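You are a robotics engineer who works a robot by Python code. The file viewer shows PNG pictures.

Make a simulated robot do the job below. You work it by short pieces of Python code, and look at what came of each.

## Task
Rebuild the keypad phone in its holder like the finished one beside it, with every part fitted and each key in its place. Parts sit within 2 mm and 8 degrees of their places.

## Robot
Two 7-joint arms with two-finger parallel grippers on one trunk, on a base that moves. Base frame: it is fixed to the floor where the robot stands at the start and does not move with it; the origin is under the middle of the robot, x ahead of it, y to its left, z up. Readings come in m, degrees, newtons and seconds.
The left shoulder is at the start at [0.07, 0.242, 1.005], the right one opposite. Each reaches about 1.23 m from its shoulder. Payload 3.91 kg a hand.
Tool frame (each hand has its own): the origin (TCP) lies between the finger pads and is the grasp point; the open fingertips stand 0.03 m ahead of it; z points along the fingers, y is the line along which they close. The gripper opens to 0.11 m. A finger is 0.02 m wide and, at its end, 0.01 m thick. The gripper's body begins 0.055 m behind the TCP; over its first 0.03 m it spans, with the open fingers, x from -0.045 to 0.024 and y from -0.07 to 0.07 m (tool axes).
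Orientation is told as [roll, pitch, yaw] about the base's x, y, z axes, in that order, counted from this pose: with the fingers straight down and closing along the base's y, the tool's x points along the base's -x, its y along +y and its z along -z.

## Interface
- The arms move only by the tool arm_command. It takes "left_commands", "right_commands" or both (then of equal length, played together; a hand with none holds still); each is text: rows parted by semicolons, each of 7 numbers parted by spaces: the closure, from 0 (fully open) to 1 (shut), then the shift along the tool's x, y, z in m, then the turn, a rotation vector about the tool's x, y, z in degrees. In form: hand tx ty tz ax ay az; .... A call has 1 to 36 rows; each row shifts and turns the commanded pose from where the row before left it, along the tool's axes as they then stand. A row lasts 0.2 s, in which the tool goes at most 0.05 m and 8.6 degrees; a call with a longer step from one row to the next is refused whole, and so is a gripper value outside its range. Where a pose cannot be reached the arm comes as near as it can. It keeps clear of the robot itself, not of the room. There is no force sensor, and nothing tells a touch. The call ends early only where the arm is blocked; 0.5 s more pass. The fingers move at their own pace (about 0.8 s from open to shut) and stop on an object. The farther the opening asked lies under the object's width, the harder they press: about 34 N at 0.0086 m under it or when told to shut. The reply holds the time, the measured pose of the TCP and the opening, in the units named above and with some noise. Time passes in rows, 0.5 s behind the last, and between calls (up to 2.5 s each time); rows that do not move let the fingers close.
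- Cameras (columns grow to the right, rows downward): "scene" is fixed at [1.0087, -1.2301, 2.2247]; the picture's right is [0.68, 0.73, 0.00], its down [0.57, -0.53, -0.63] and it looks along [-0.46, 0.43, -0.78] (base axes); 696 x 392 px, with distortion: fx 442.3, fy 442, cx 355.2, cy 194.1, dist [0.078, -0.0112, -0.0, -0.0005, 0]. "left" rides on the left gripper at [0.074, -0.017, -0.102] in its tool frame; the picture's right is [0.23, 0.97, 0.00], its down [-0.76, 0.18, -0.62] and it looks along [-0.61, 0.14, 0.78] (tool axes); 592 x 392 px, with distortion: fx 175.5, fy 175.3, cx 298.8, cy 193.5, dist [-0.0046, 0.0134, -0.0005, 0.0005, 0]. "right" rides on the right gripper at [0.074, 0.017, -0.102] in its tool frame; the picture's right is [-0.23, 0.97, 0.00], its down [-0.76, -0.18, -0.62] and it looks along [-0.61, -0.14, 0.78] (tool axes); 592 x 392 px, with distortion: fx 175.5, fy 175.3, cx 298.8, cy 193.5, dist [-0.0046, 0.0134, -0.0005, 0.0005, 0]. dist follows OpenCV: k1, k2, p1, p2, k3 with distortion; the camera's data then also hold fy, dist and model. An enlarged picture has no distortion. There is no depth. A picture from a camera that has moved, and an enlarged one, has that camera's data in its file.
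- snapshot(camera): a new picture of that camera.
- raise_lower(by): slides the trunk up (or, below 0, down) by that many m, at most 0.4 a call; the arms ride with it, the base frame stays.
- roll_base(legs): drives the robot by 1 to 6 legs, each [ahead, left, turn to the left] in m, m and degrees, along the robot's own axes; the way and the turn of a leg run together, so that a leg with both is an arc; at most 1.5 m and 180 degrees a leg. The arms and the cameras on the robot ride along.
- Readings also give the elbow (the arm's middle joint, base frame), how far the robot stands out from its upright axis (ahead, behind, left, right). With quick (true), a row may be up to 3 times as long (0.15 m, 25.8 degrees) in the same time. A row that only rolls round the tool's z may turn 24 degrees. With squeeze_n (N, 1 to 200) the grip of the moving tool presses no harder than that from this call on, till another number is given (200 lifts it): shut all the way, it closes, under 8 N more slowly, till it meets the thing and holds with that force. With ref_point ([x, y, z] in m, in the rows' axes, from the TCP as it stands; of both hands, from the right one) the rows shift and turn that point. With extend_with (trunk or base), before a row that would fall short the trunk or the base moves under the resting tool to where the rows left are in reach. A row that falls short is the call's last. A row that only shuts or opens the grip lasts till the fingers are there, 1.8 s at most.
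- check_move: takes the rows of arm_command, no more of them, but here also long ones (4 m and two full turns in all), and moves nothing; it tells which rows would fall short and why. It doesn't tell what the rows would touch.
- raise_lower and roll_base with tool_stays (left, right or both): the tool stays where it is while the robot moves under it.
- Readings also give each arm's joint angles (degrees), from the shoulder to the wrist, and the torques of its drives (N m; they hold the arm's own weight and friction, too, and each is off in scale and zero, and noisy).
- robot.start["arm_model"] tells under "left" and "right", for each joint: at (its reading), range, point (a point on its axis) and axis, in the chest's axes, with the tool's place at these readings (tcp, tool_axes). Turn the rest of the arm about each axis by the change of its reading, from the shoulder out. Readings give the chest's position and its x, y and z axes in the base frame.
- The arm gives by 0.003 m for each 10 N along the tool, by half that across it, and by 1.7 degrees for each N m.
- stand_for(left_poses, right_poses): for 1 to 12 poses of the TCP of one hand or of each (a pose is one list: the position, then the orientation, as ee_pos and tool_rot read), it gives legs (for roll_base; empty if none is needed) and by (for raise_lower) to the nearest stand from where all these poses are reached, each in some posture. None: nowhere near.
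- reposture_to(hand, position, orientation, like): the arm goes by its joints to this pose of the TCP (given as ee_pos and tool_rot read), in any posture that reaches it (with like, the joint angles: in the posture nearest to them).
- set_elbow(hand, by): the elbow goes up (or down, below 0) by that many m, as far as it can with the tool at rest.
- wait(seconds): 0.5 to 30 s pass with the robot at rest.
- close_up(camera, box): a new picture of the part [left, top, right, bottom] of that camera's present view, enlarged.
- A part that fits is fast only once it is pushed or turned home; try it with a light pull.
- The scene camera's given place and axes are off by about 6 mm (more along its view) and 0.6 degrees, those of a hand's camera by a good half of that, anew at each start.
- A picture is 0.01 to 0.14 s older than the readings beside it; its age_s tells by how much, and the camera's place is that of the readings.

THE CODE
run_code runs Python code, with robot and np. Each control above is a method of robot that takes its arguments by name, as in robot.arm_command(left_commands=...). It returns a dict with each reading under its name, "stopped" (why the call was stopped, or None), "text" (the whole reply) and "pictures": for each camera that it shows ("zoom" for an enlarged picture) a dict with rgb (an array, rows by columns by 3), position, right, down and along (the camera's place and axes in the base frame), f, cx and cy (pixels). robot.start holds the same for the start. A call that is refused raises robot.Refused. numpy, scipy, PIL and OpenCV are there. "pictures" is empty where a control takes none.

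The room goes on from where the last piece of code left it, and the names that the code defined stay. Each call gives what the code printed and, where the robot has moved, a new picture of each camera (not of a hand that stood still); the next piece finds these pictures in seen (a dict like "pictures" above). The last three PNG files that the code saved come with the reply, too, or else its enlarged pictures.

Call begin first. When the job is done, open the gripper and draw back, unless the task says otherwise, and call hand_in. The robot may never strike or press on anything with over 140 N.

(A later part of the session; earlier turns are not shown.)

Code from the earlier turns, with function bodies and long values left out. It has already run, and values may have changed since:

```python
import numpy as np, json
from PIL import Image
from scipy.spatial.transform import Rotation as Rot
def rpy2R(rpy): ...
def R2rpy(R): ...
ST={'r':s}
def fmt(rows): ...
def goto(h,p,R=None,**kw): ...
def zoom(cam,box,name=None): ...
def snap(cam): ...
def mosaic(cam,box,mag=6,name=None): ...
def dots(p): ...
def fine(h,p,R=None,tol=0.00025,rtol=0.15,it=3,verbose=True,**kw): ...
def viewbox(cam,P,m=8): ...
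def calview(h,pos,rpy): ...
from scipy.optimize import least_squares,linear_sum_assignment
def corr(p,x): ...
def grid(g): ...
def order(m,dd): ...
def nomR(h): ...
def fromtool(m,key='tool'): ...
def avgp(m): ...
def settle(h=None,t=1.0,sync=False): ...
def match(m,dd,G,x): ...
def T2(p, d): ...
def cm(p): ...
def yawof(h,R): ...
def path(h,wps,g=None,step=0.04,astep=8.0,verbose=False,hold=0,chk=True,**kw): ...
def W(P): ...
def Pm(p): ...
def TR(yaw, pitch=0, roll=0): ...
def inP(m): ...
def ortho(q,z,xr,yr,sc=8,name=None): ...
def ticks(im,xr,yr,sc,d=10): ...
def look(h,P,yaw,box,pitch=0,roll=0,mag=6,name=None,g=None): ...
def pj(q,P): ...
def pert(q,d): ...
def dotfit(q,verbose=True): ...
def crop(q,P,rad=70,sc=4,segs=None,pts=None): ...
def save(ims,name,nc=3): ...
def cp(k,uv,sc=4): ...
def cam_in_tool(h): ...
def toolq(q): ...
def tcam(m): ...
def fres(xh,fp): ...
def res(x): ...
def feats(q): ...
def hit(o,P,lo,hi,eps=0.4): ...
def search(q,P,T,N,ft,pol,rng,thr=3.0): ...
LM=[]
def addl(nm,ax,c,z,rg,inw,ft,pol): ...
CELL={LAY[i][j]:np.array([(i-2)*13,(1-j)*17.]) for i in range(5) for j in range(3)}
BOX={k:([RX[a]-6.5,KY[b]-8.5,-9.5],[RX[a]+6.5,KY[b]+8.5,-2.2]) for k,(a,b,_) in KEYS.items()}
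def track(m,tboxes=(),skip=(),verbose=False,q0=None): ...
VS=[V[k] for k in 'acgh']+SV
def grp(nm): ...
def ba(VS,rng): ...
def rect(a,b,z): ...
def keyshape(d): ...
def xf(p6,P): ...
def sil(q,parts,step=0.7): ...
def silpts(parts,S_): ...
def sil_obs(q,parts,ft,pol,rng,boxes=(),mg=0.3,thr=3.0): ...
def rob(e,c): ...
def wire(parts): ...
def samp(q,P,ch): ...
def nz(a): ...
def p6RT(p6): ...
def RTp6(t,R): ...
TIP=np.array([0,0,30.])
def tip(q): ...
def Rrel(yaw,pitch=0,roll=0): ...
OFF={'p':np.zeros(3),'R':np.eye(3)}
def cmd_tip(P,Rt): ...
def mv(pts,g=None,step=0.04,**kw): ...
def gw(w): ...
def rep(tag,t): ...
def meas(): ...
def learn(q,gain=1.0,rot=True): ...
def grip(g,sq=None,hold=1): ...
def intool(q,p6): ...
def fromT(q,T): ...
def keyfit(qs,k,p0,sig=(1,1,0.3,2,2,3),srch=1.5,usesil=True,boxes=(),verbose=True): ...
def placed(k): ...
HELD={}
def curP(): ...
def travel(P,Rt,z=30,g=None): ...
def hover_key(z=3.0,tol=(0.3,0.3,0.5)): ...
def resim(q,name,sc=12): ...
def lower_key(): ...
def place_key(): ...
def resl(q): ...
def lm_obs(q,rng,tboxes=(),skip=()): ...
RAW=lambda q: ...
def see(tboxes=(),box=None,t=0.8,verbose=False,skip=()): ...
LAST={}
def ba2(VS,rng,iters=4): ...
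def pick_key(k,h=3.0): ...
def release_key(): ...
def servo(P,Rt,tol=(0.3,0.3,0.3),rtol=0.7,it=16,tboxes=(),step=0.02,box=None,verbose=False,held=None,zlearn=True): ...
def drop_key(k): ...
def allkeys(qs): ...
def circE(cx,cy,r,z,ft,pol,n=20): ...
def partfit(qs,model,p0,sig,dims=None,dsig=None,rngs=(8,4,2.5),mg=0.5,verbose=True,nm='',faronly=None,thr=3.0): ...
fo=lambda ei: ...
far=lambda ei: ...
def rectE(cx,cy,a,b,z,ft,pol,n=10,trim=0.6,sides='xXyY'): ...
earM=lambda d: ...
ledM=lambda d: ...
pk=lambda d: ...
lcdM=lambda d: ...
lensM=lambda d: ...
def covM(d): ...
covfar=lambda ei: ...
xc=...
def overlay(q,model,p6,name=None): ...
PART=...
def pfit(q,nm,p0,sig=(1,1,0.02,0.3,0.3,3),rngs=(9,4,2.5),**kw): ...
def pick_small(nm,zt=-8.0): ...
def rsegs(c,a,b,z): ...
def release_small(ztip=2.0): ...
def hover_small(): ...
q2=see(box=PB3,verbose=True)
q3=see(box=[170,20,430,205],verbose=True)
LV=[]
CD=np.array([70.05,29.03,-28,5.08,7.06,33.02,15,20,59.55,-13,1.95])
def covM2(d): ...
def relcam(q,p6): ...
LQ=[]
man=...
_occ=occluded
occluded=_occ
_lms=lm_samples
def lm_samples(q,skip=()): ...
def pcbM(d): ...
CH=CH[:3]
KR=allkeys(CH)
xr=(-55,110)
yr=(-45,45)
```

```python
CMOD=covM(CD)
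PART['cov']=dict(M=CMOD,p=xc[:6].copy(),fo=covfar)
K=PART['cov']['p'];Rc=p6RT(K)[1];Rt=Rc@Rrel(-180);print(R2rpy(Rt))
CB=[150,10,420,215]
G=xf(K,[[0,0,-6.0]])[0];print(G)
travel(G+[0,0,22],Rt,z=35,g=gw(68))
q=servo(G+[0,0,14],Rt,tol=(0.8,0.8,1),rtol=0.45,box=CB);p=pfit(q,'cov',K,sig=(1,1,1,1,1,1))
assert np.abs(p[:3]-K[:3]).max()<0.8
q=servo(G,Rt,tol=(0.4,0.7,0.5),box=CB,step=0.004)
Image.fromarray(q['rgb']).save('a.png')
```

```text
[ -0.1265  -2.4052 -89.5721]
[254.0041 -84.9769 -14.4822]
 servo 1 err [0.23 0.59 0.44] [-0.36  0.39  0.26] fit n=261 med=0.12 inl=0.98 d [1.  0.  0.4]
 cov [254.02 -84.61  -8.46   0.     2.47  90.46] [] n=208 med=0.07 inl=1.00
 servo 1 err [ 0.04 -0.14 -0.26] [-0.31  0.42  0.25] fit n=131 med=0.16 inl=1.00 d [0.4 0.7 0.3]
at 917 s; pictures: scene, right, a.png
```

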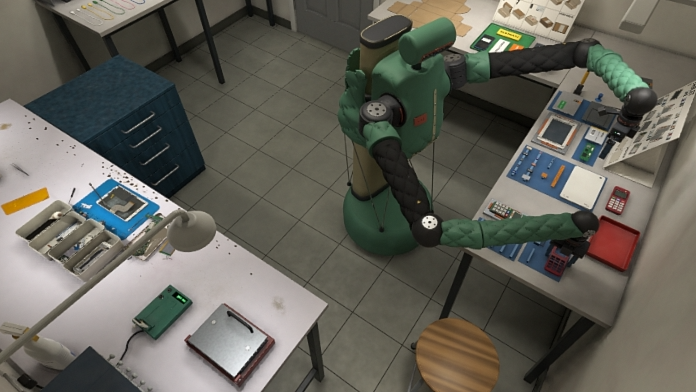

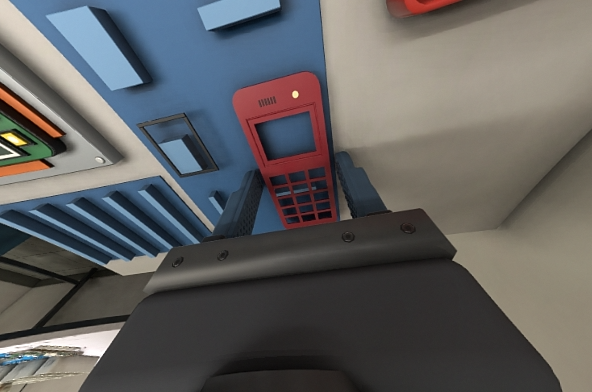

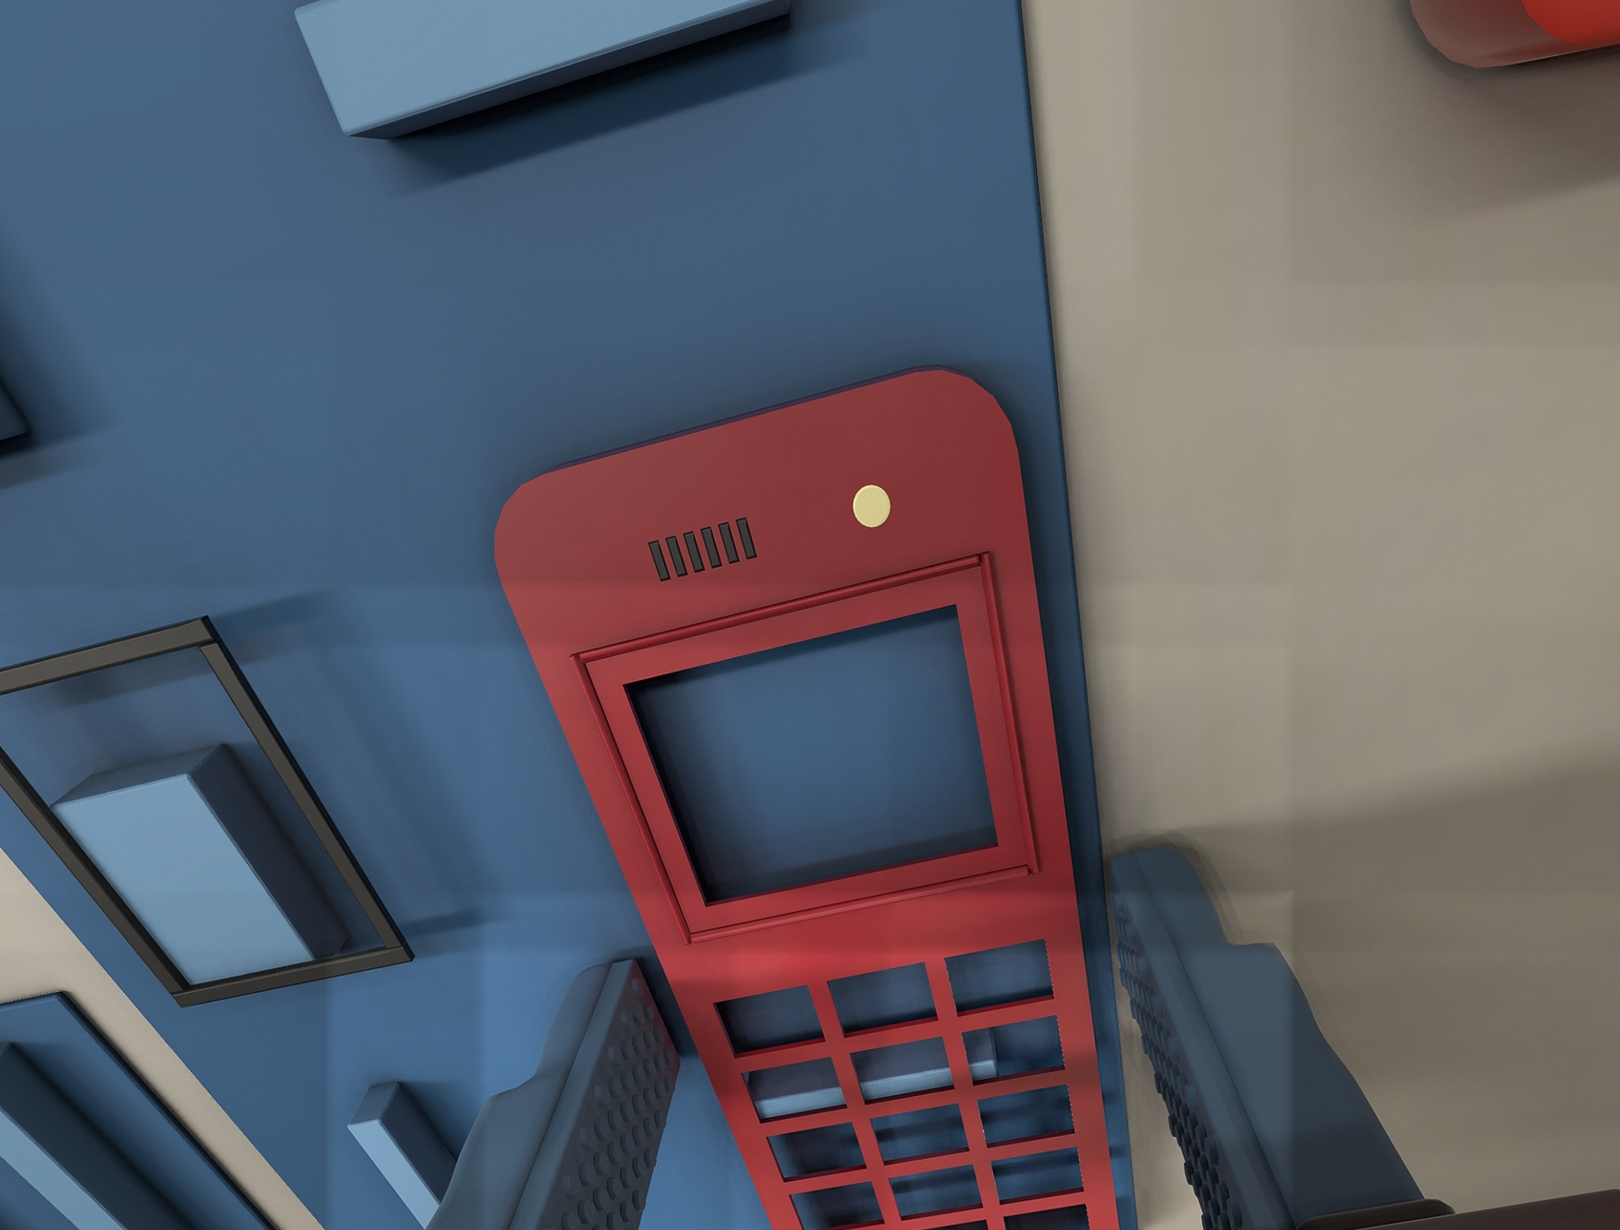

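```python
CB=[150,10,420,230]
CTB=[([-72,-30,22],[72,30,33])]
grip(1.0,12);q=see(CTB,box=CB);w=ST['r']['right_width']
p=pfit(q,'cov',K,sig=(1,1,1,1,1,1));KT=intool(q,p);print(w,KT[0],np.degrees(Rot.from_matrix(KT[1]@Rrel(-180)).as_rotvec()))
assert 0.055<w<0.0595
del BOX['cover']
mv([(G+[0,0,6],Rt,0.003),(G+[0,0,45],Rt,0.012)])
q=see(CTB,box=CB,verbose=True);p=pfit(q,'cov',fromT(q,KT),sig=(1,1,1,1,1,1));KT=intool(q,p);print(ST['r']['right_width'],KT[0],np.degrees(Rot.from_matrix(KT[1]@Rrel(-180)).as_rotvec()))
HELD.update(k='cov',KT=KT)
```

```text
cov [254.37 -84.75  -7.7    0.19   2.57  90.74] [] n=178 med=0.11 inl=0.98
0.0575 [ 0.343  -0.078  23.4191] [-0.1593  0.075  -0.0874]
track n=456 med=0.13 inl=0.97 [ 0.4   0.13 -0.1  -0.04  0.06 -0.08]
 cov [253.9  -84.15  36.79   0.19   2.56  90.72] [] n=178 med=0.17 inl=0.98
0.0575 [ 0.3426 -0.0822 23.4594] [-0.1644  0.0956 -0.0891]
at 922 s; pictures: scene, right, 5431_zoom.png, 5432_zoom.png, 5433_zoom.png
```

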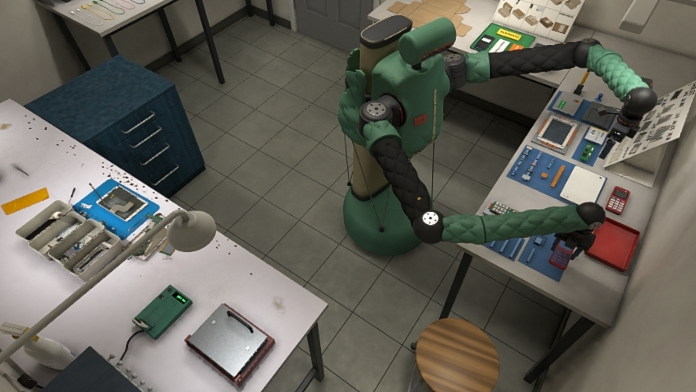

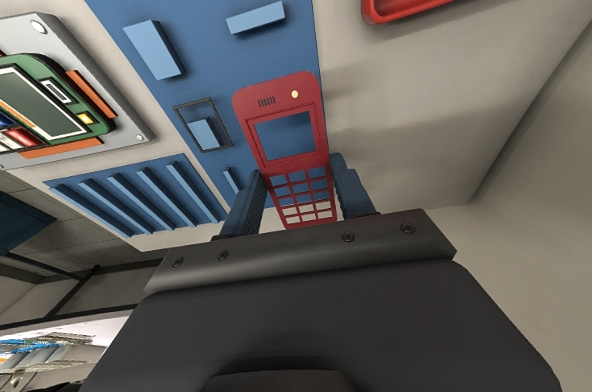

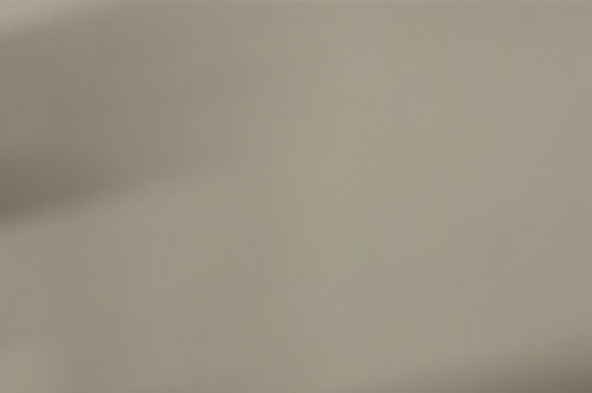

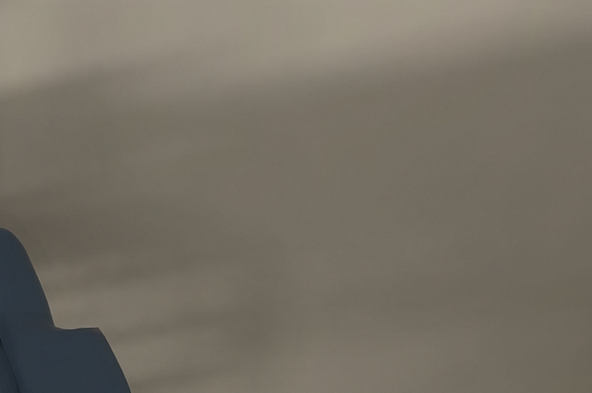

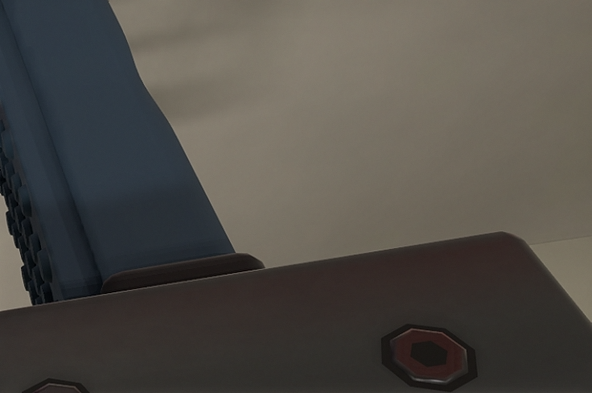

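```python
CB=[190,10,460,230]
CT=np.array([28.35,0.2,0]);RCt=Rot.from_euler('z',0.3,degrees=True).as_matrix()
Rt=RCt@KT[1].T
mv([(np.array([28,0,45.]),Rt)],step=0.025)
def rservo(P,Rt,held,rt=(0.4,0.22,0.17),it=14,tb=(),box=None):
    for i in range(it):
        mv([(np.array(P)+Rt@(TIP-held),Rt)],step=0.01);q=see(tb,box,t=0.7);t_,Ra=toolq(q);e=t_+Ra@held-P;er=np.degrees(Rot.from_matrix(Ra@Rt.T).as_rotvec())
        print(' rservo',i,np.round(e,2),np.round(er,2),'n=%d med=%.2f inl=%.2f'%q['fit'])
        assert q['fit'][0]>100 and q['fit'][2]>0.7
        if (np.abs(er)<rt).all(): break
        OFF['p']=OFF['p']-0.7*e;OFF['R']=Rot.from_rotvec(np.radians(-0.6*er)).as_matrix()@OFF['R']
    return q
q=rservo(CT+[0,0,24],Rt,KT[0],tb=CTB,box=CB)
p=pfit(q,'cov',fromT(q,KT),sig=(1,1,1,1,1,1));print(intool(q,p)[0]);resim(q,'a.png')
```

```text
rservo 0 [-0.59 -0.41 -0.58] [-0.12  0.29  0.25] n=457 med=0.21 inl=1.00
 rservo 1 [ 0.19 -0.88 -0.91] [ 0.11 -0.06 -0.24] n=422 med=0.23 inl=0.99
 rservo 2 [ 0.98  0.05 -0.1 ] [0.09 0.06 0.07] n=429 med=0.21 inl=1.00
 cov [29.36  0.25 23.87  0.13  0.07  0.37] [] n=157 med=0.14 inl=0.97
[ 0.3712 -0.0787 23.488 ]
at 930 s; pictures: scene, right, a.png
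```

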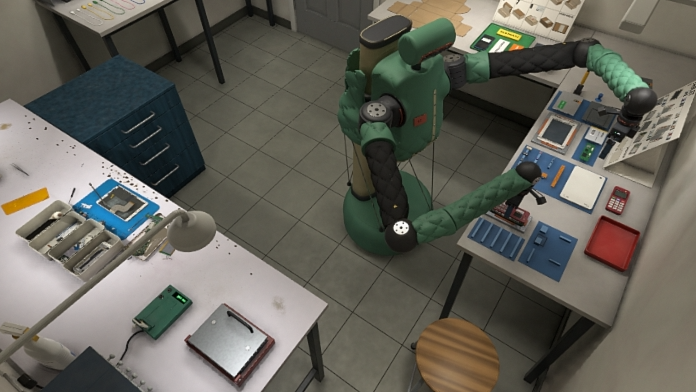

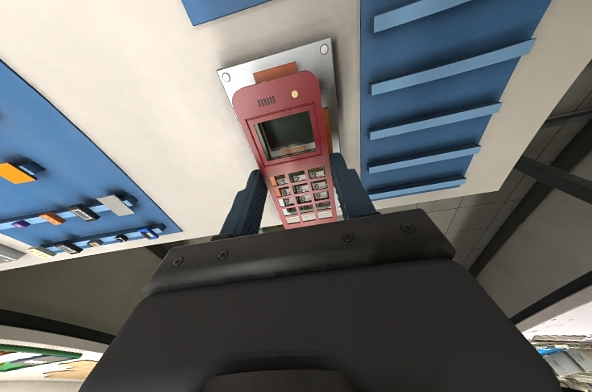

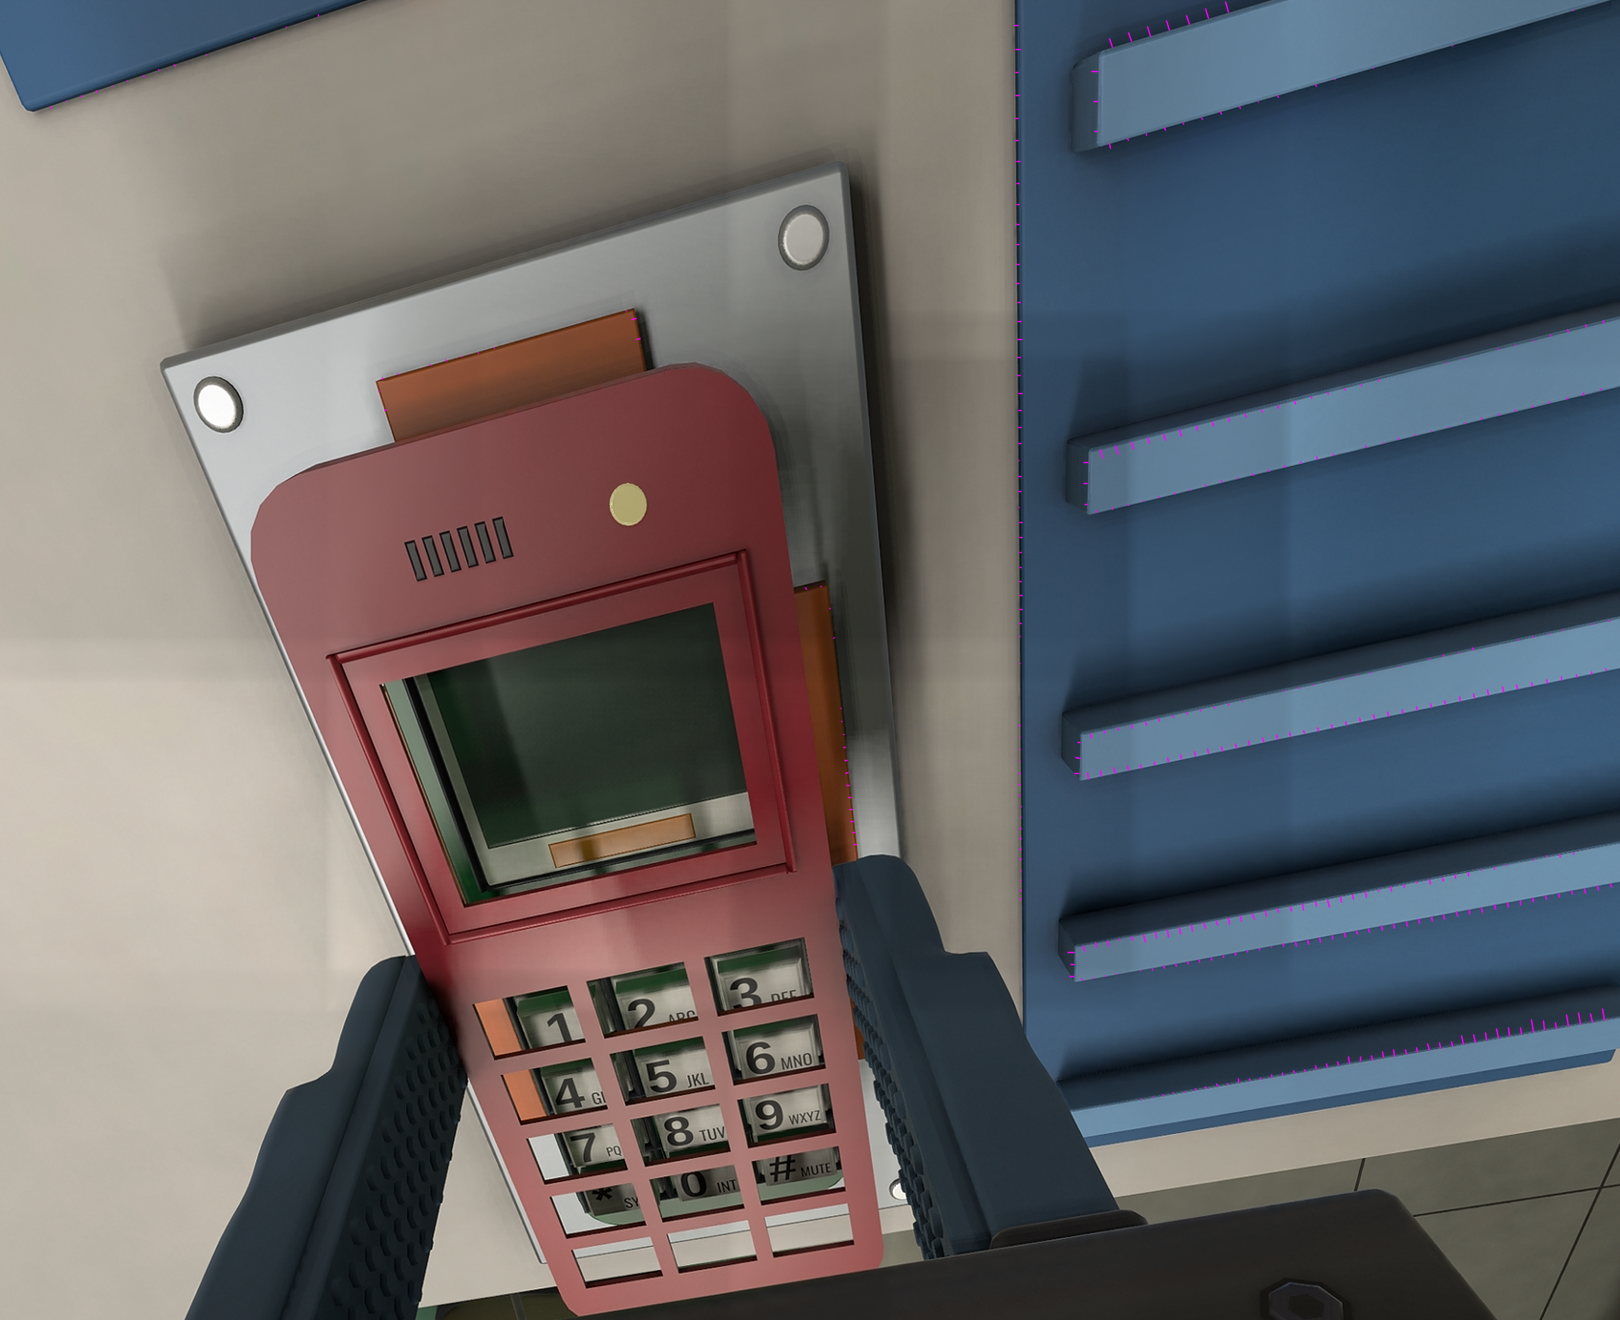

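```python
KT=intool(q,p)
q=servo(CT+[0,0,16],Rt,tol=(0.5,0.5,0.7),rtol=5,held=KT[0],tboxes=CTB,box=CB,step=0.004)
q=servo(CT+[0,0,9.0],Rt,tol=(0.25,0.25,0.5),rtol=5,held=KT[0],tboxes=CTB,box=CB,step=0.002)
p=pfit(q,'cov',fromT(q,KT),sig=(1,1,1,1,1,1));print(intool(q,p)[0],q['ok']);Image.fromarray(q['rgb']).save('a.png')
```

```text
servo 1 err [-0.08 -0.1   0.39] [0.09 0.05 0.08] fit n=386 med=0.24 inl=0.99 d [-0.3  0.3  0.4]
 servo 4 err [0.06 0.24 0.29] [0.07 0.   0.09] fit n=331 med=0.25 inl=1.00 d [0.2 0.1 0.3]
 cov [28.42  0.45  9.29  0.12 -0.    0.37] [] n=152 med=0.18 inl=0.93
[ 0.3788 -0.0903 23.491 ] True
at 940 s; pictures: scene, right, a.png
```

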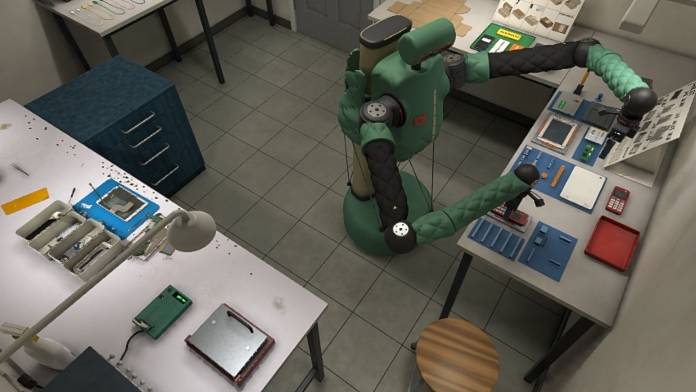

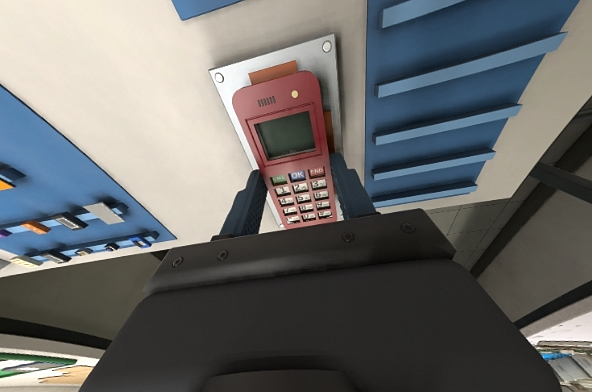

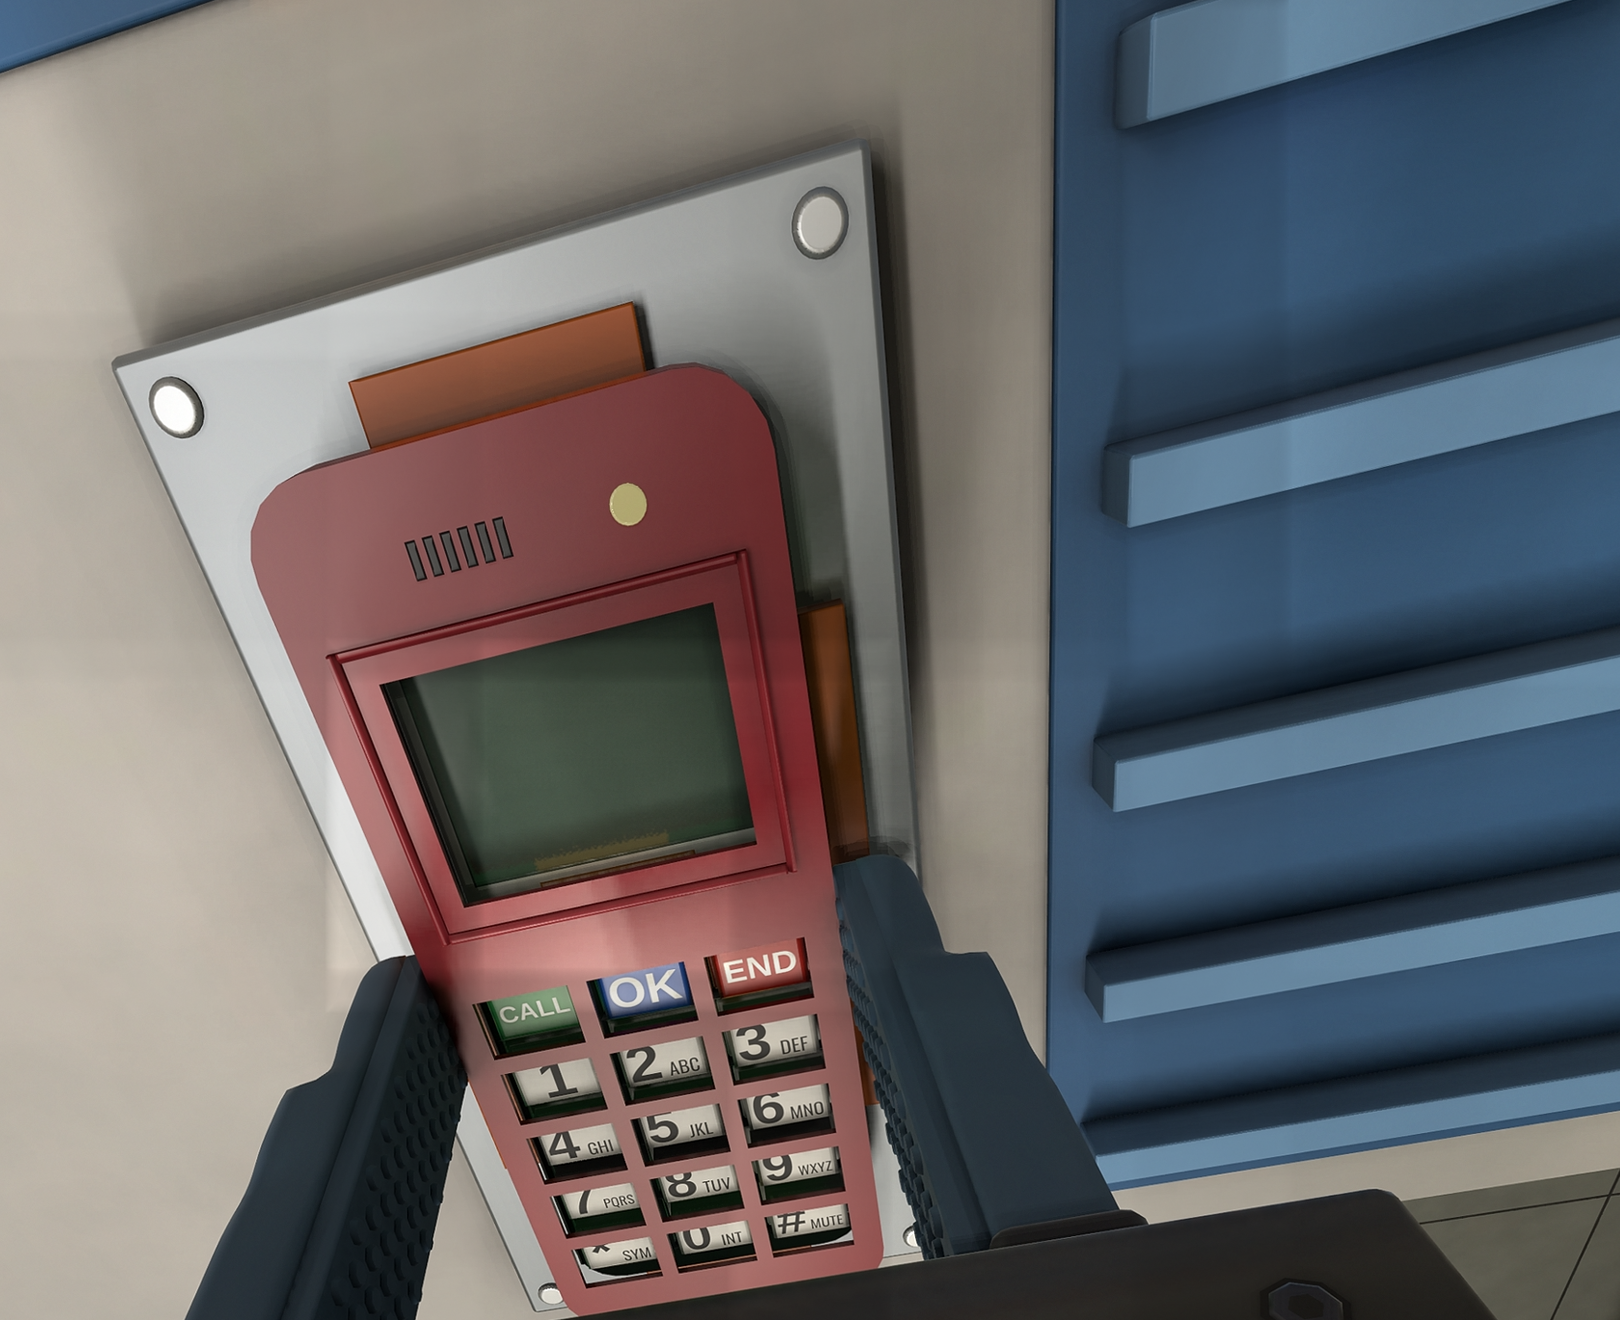

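```python
def covstep(z):
    mv([(CT+[0,0,z]+Rt@(TIP-KT[0]),Rt)],step=0.001);q=see(CTB,CB,t=0.7)
    p=pfit(q,'cov',fromT(q,KT),sig=(1,1,1,1,1,1),verbose=False);print('cmd z',z,'cover',np.round(p,2),'in tool',np.round(intool(q,p)[0],2),LAST['pf']);return q,p
for z in(8.0,7.0,6.0,5.0):
    q,p=covstep(z)
    e=p[:2]-CT[:2]
    if p[2]-z>1.3: break
    if np.abs(e).max()>0.25: OFF['p'][:2]-=0.7*e
save([crop(q,[10,0,5],330,2)],'a.png',1)
```

```text
cmd z 8.0 cover [28.66  0.28  8.86  0.09 -0.03  0.38] in tool [ 0.39 -0.09 23.46] (153, 0.19690872975534018, 0.8823529411764706)
cmd z 7.0 cover [28.92  0.09  8.42  0.08  0.01  0.37] in tool [ 0.38 -0.09 23.49] (144, 0.17065250359676137, 0.9583333333333334)
at 943 s; pictures: scene, a.png
```

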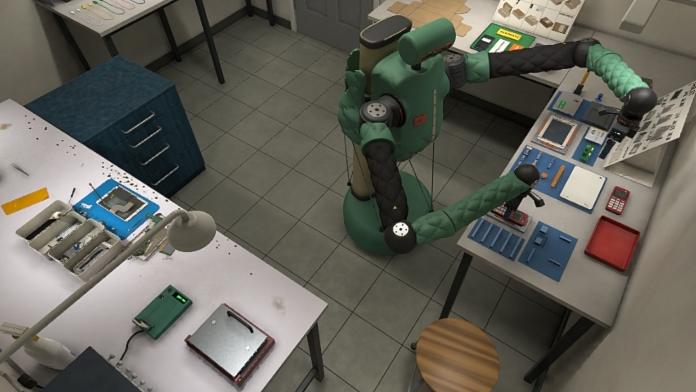

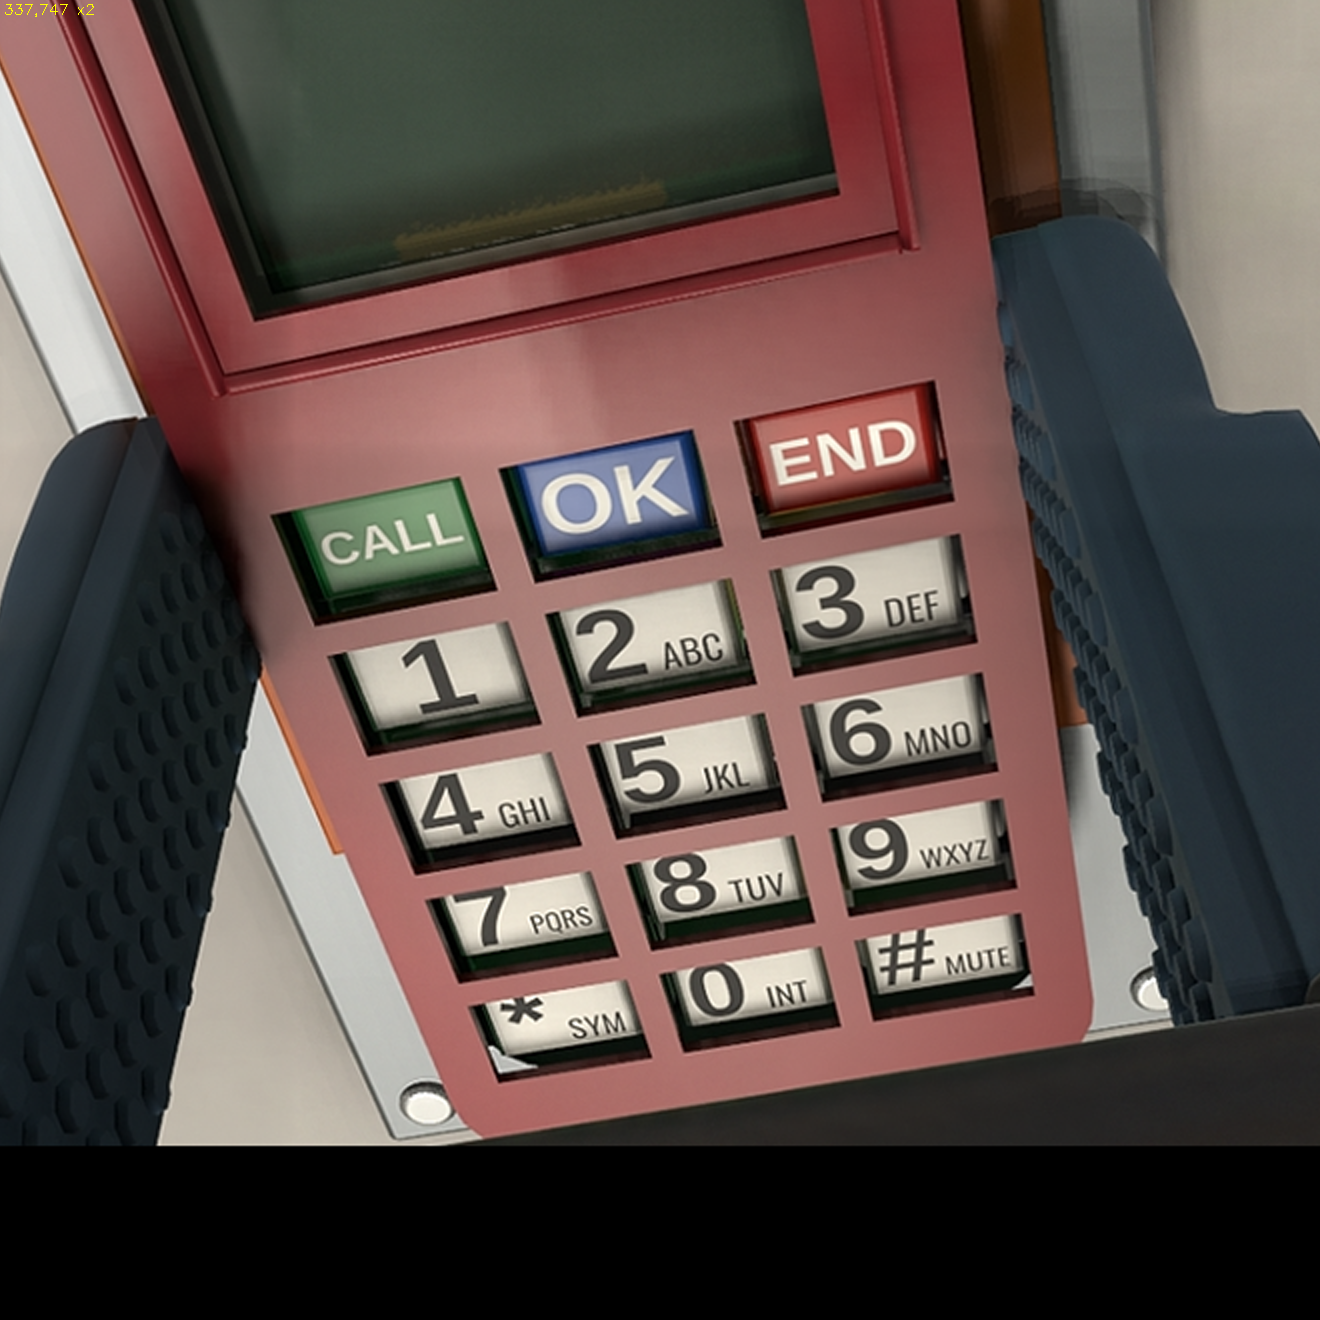

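```python
OFF['p'][:2]-=0.8*(p[:2]-CT[:2])
for z in(6.6,5.8,5.0,4.3):
    q,p=covstep(z)
    e=p[:2]-CT[:2]
    if p[2]-z>2.0 or np.abs(p[3:5]).max()>0.8: break
    if np.abs(e).max()>0.25: OFF['p'][:2]-=0.7*e
save([crop(q,[20,0,5],300,2)],'a.png',1)
```

```text
cmd z 6.6 cover [27.78  0.19  7.01  0.08 -0.    0.38] in tool [ 0.38 -0.09 23.49] (146, 0.15302624738565007, 0.9657534246575342)
cmd z 5.8 cover [27.78  0.19  7.03  0.09  0.    0.38] in tool [ 0.38 -0.09 23.49] (146, 0.17174104927733497, 0.9726027397260274)
cmd z 5.0 cover [28.81  0.52  5.68  0.08  0.04  0.38] in tool [ 0.38 -0.08 23.47] (146, 0.1473765651374842, 0.9863013698630136)
cmd z 4.3 cover [28.54  0.6   5.27  0.01 -0.    0.32] in tool [ 0.38 -0.07 23.47] (150, 0.14401068483694385, 0.98)
at 948 s; pictures: scene, right, a.png
```

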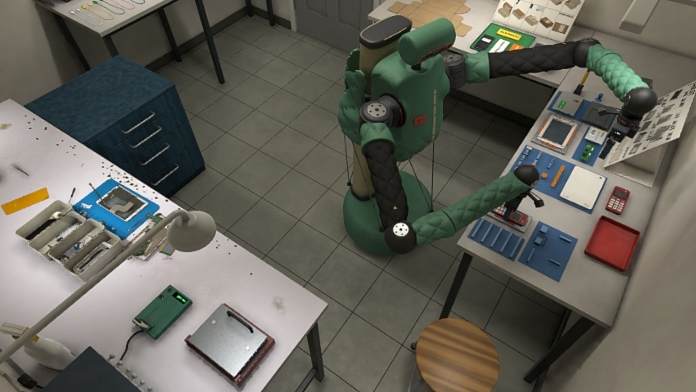

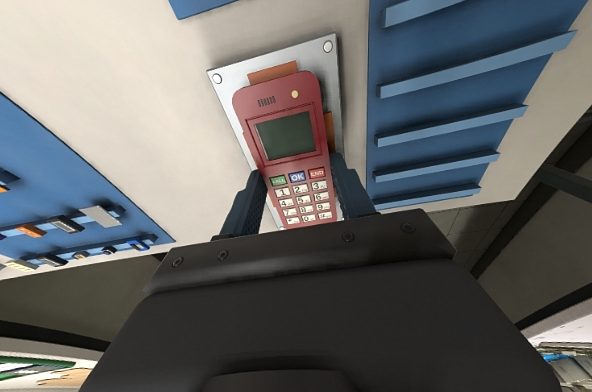

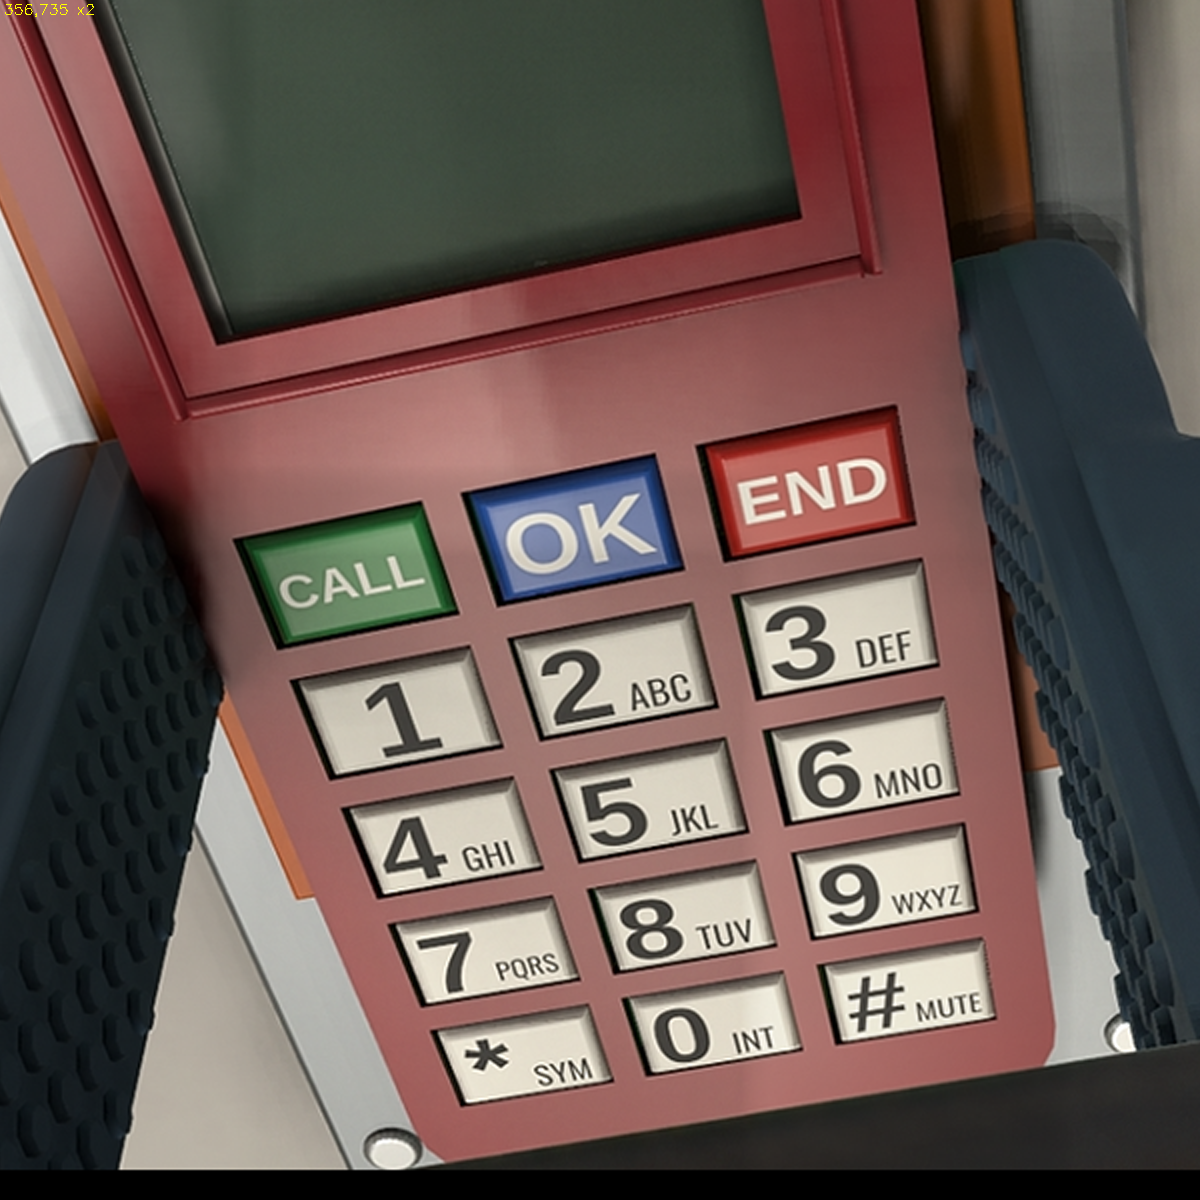

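```python
for z in(3.2,2.0,0.5):
    q,p=covstep(z)
    if np.abs(p[3:5]).max()>0.8: break
print(ST['r']['right_joint torques'])
save([crop(q,[20,0,5],300,2)],'a.png',1)
```

```text
cmd z 3.2 cover [28.12  0.02  3.89  0.1   0.02  0.39] in tool [ 0.38 -0.08 23.5 ] (150, 0.15919341485169636, 0.9866666666666667)
cmd z 2.0 cover [28.2   0.14  4.31  0.07  0.01  0.39] in tool [ 0.37 -0.09 23.49] (154, 0.16975964868810745, 0.987012987012987)
cmd z 0.5 cover [28.31  0.1   4.28  0.07 -0.    0.39] in tool [ 0.37 -0.08 23.49] (154, 0.16086656265508026, 0.987012987012987)
[40.1, 1.96, 14.9, -0.08, -0.2, -0.36, -0.1]
at 952 s; pictures: scene, a.png
```

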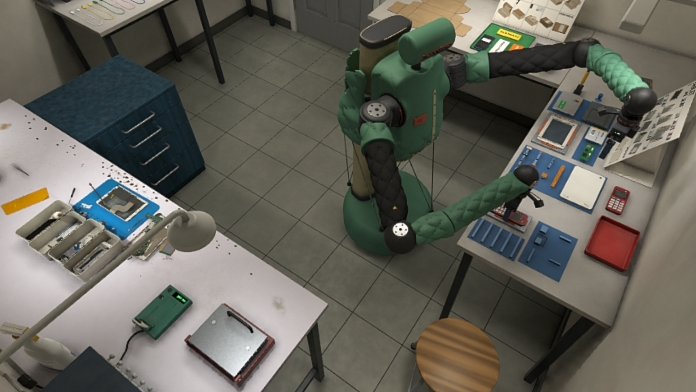

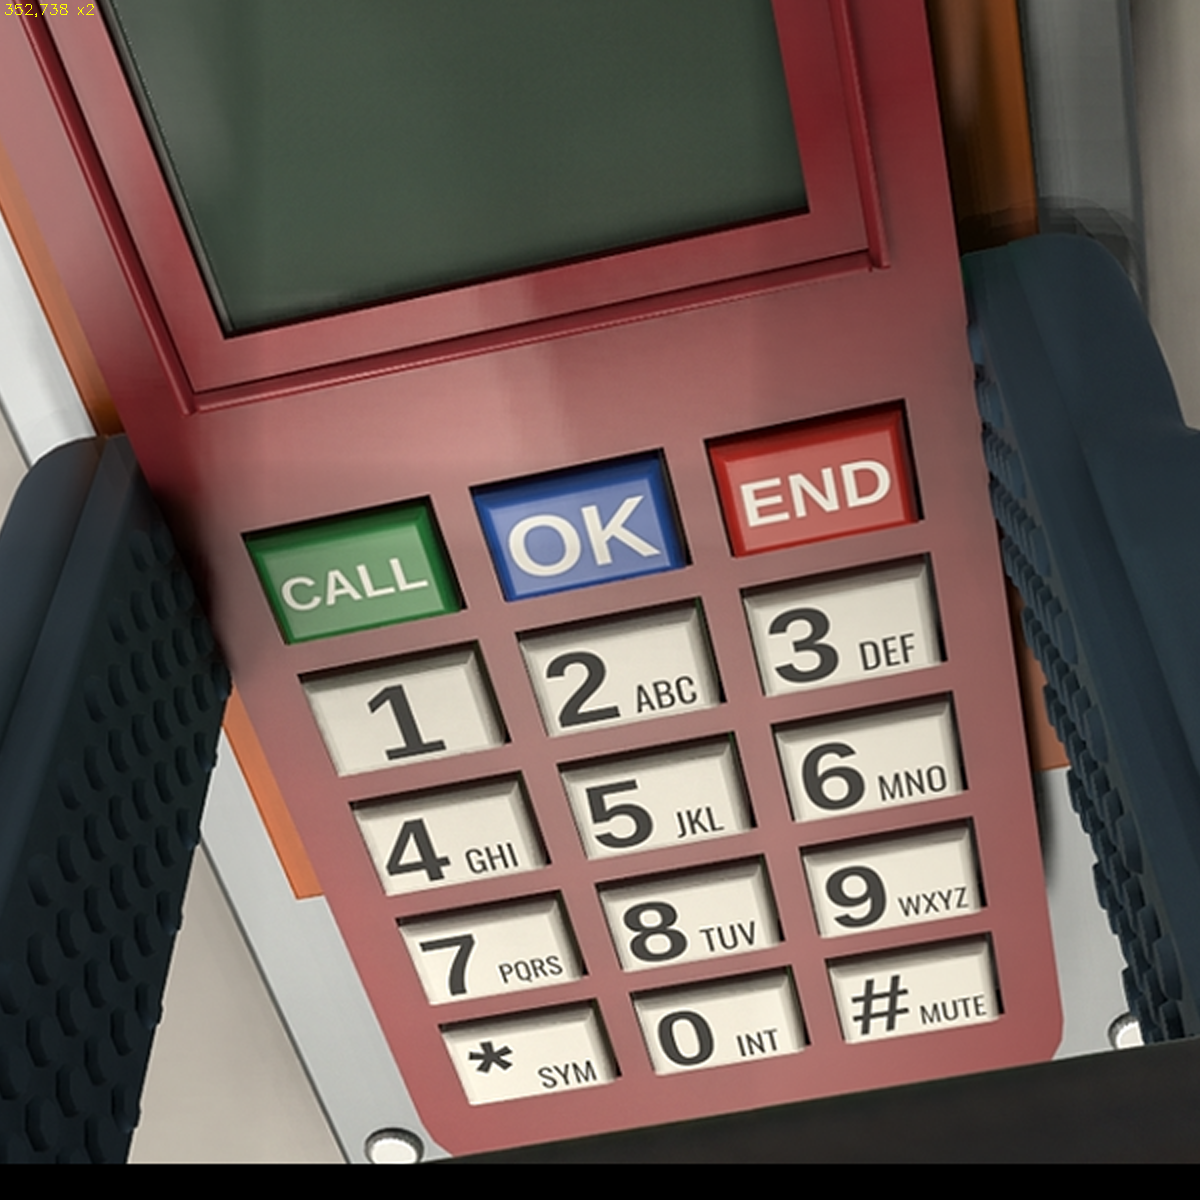

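```python
def keyrel(q,p):
    qq=relcam(q,p);global occluded
    o=occluded;occluded=lambda q,P,*a,**k:np.zeros(len(P),bool)
    try: r_=np.array([keyfit(qq,k,np.r_[CELL[k]-[28,0],-4.6,0,0,0],sig=(2,2,.01,.1,.1,2),srch=2.4,usesil=False,verbose=False)[0][:2]-(CELL[k]-[28,0]) for k in('OK','2','5','8','0')])
    finally: occluded=o
    print('  key print offsets in cover frame',np.round(r_.mean(0),2))
keyrel(q,p);ims=[crop(q,xf(p,[[-28,0,0]])[0],200,2)]
for z in(3.5,4.6,5.6):
    q,p=covstep(z);keyrel(q,p)
ims.append(crop(q,xf(p,[[-28,0,0]])[0],200,2));save(ims,'a.png',2)
```

```text
key print offsets in cover frame [0.12 0.06]
cmd z 3.5 cover [28.37  0.05  4.35  0.07  0.02  0.39] in tool [ 0.37 -0.08 23.48] (154, 0.15255541557968266, 0.987012987012987)
  key print offsets in cover frame [0.15 0.06]
cmd z 4.6 cover [28.4  -0.28  4.86  0.13  0.14  0.37] in tool [ 0.37 -0.08 23.49] (154, 0.1593734991945102, 0.987012987012987)
  key print offsets in cover frame [0.14 0.06]
cmd z 5.6 cover [28.09  0.34  6.51  0.1   0.03  0.39] in tool [ 0.37 -0.08 23.49] (155, 0.15171108150206813, 0.9870967741935484)
  key print offsets in cover frame [0.15 0.06]
at 956 s; pictures: scene, a.png
```

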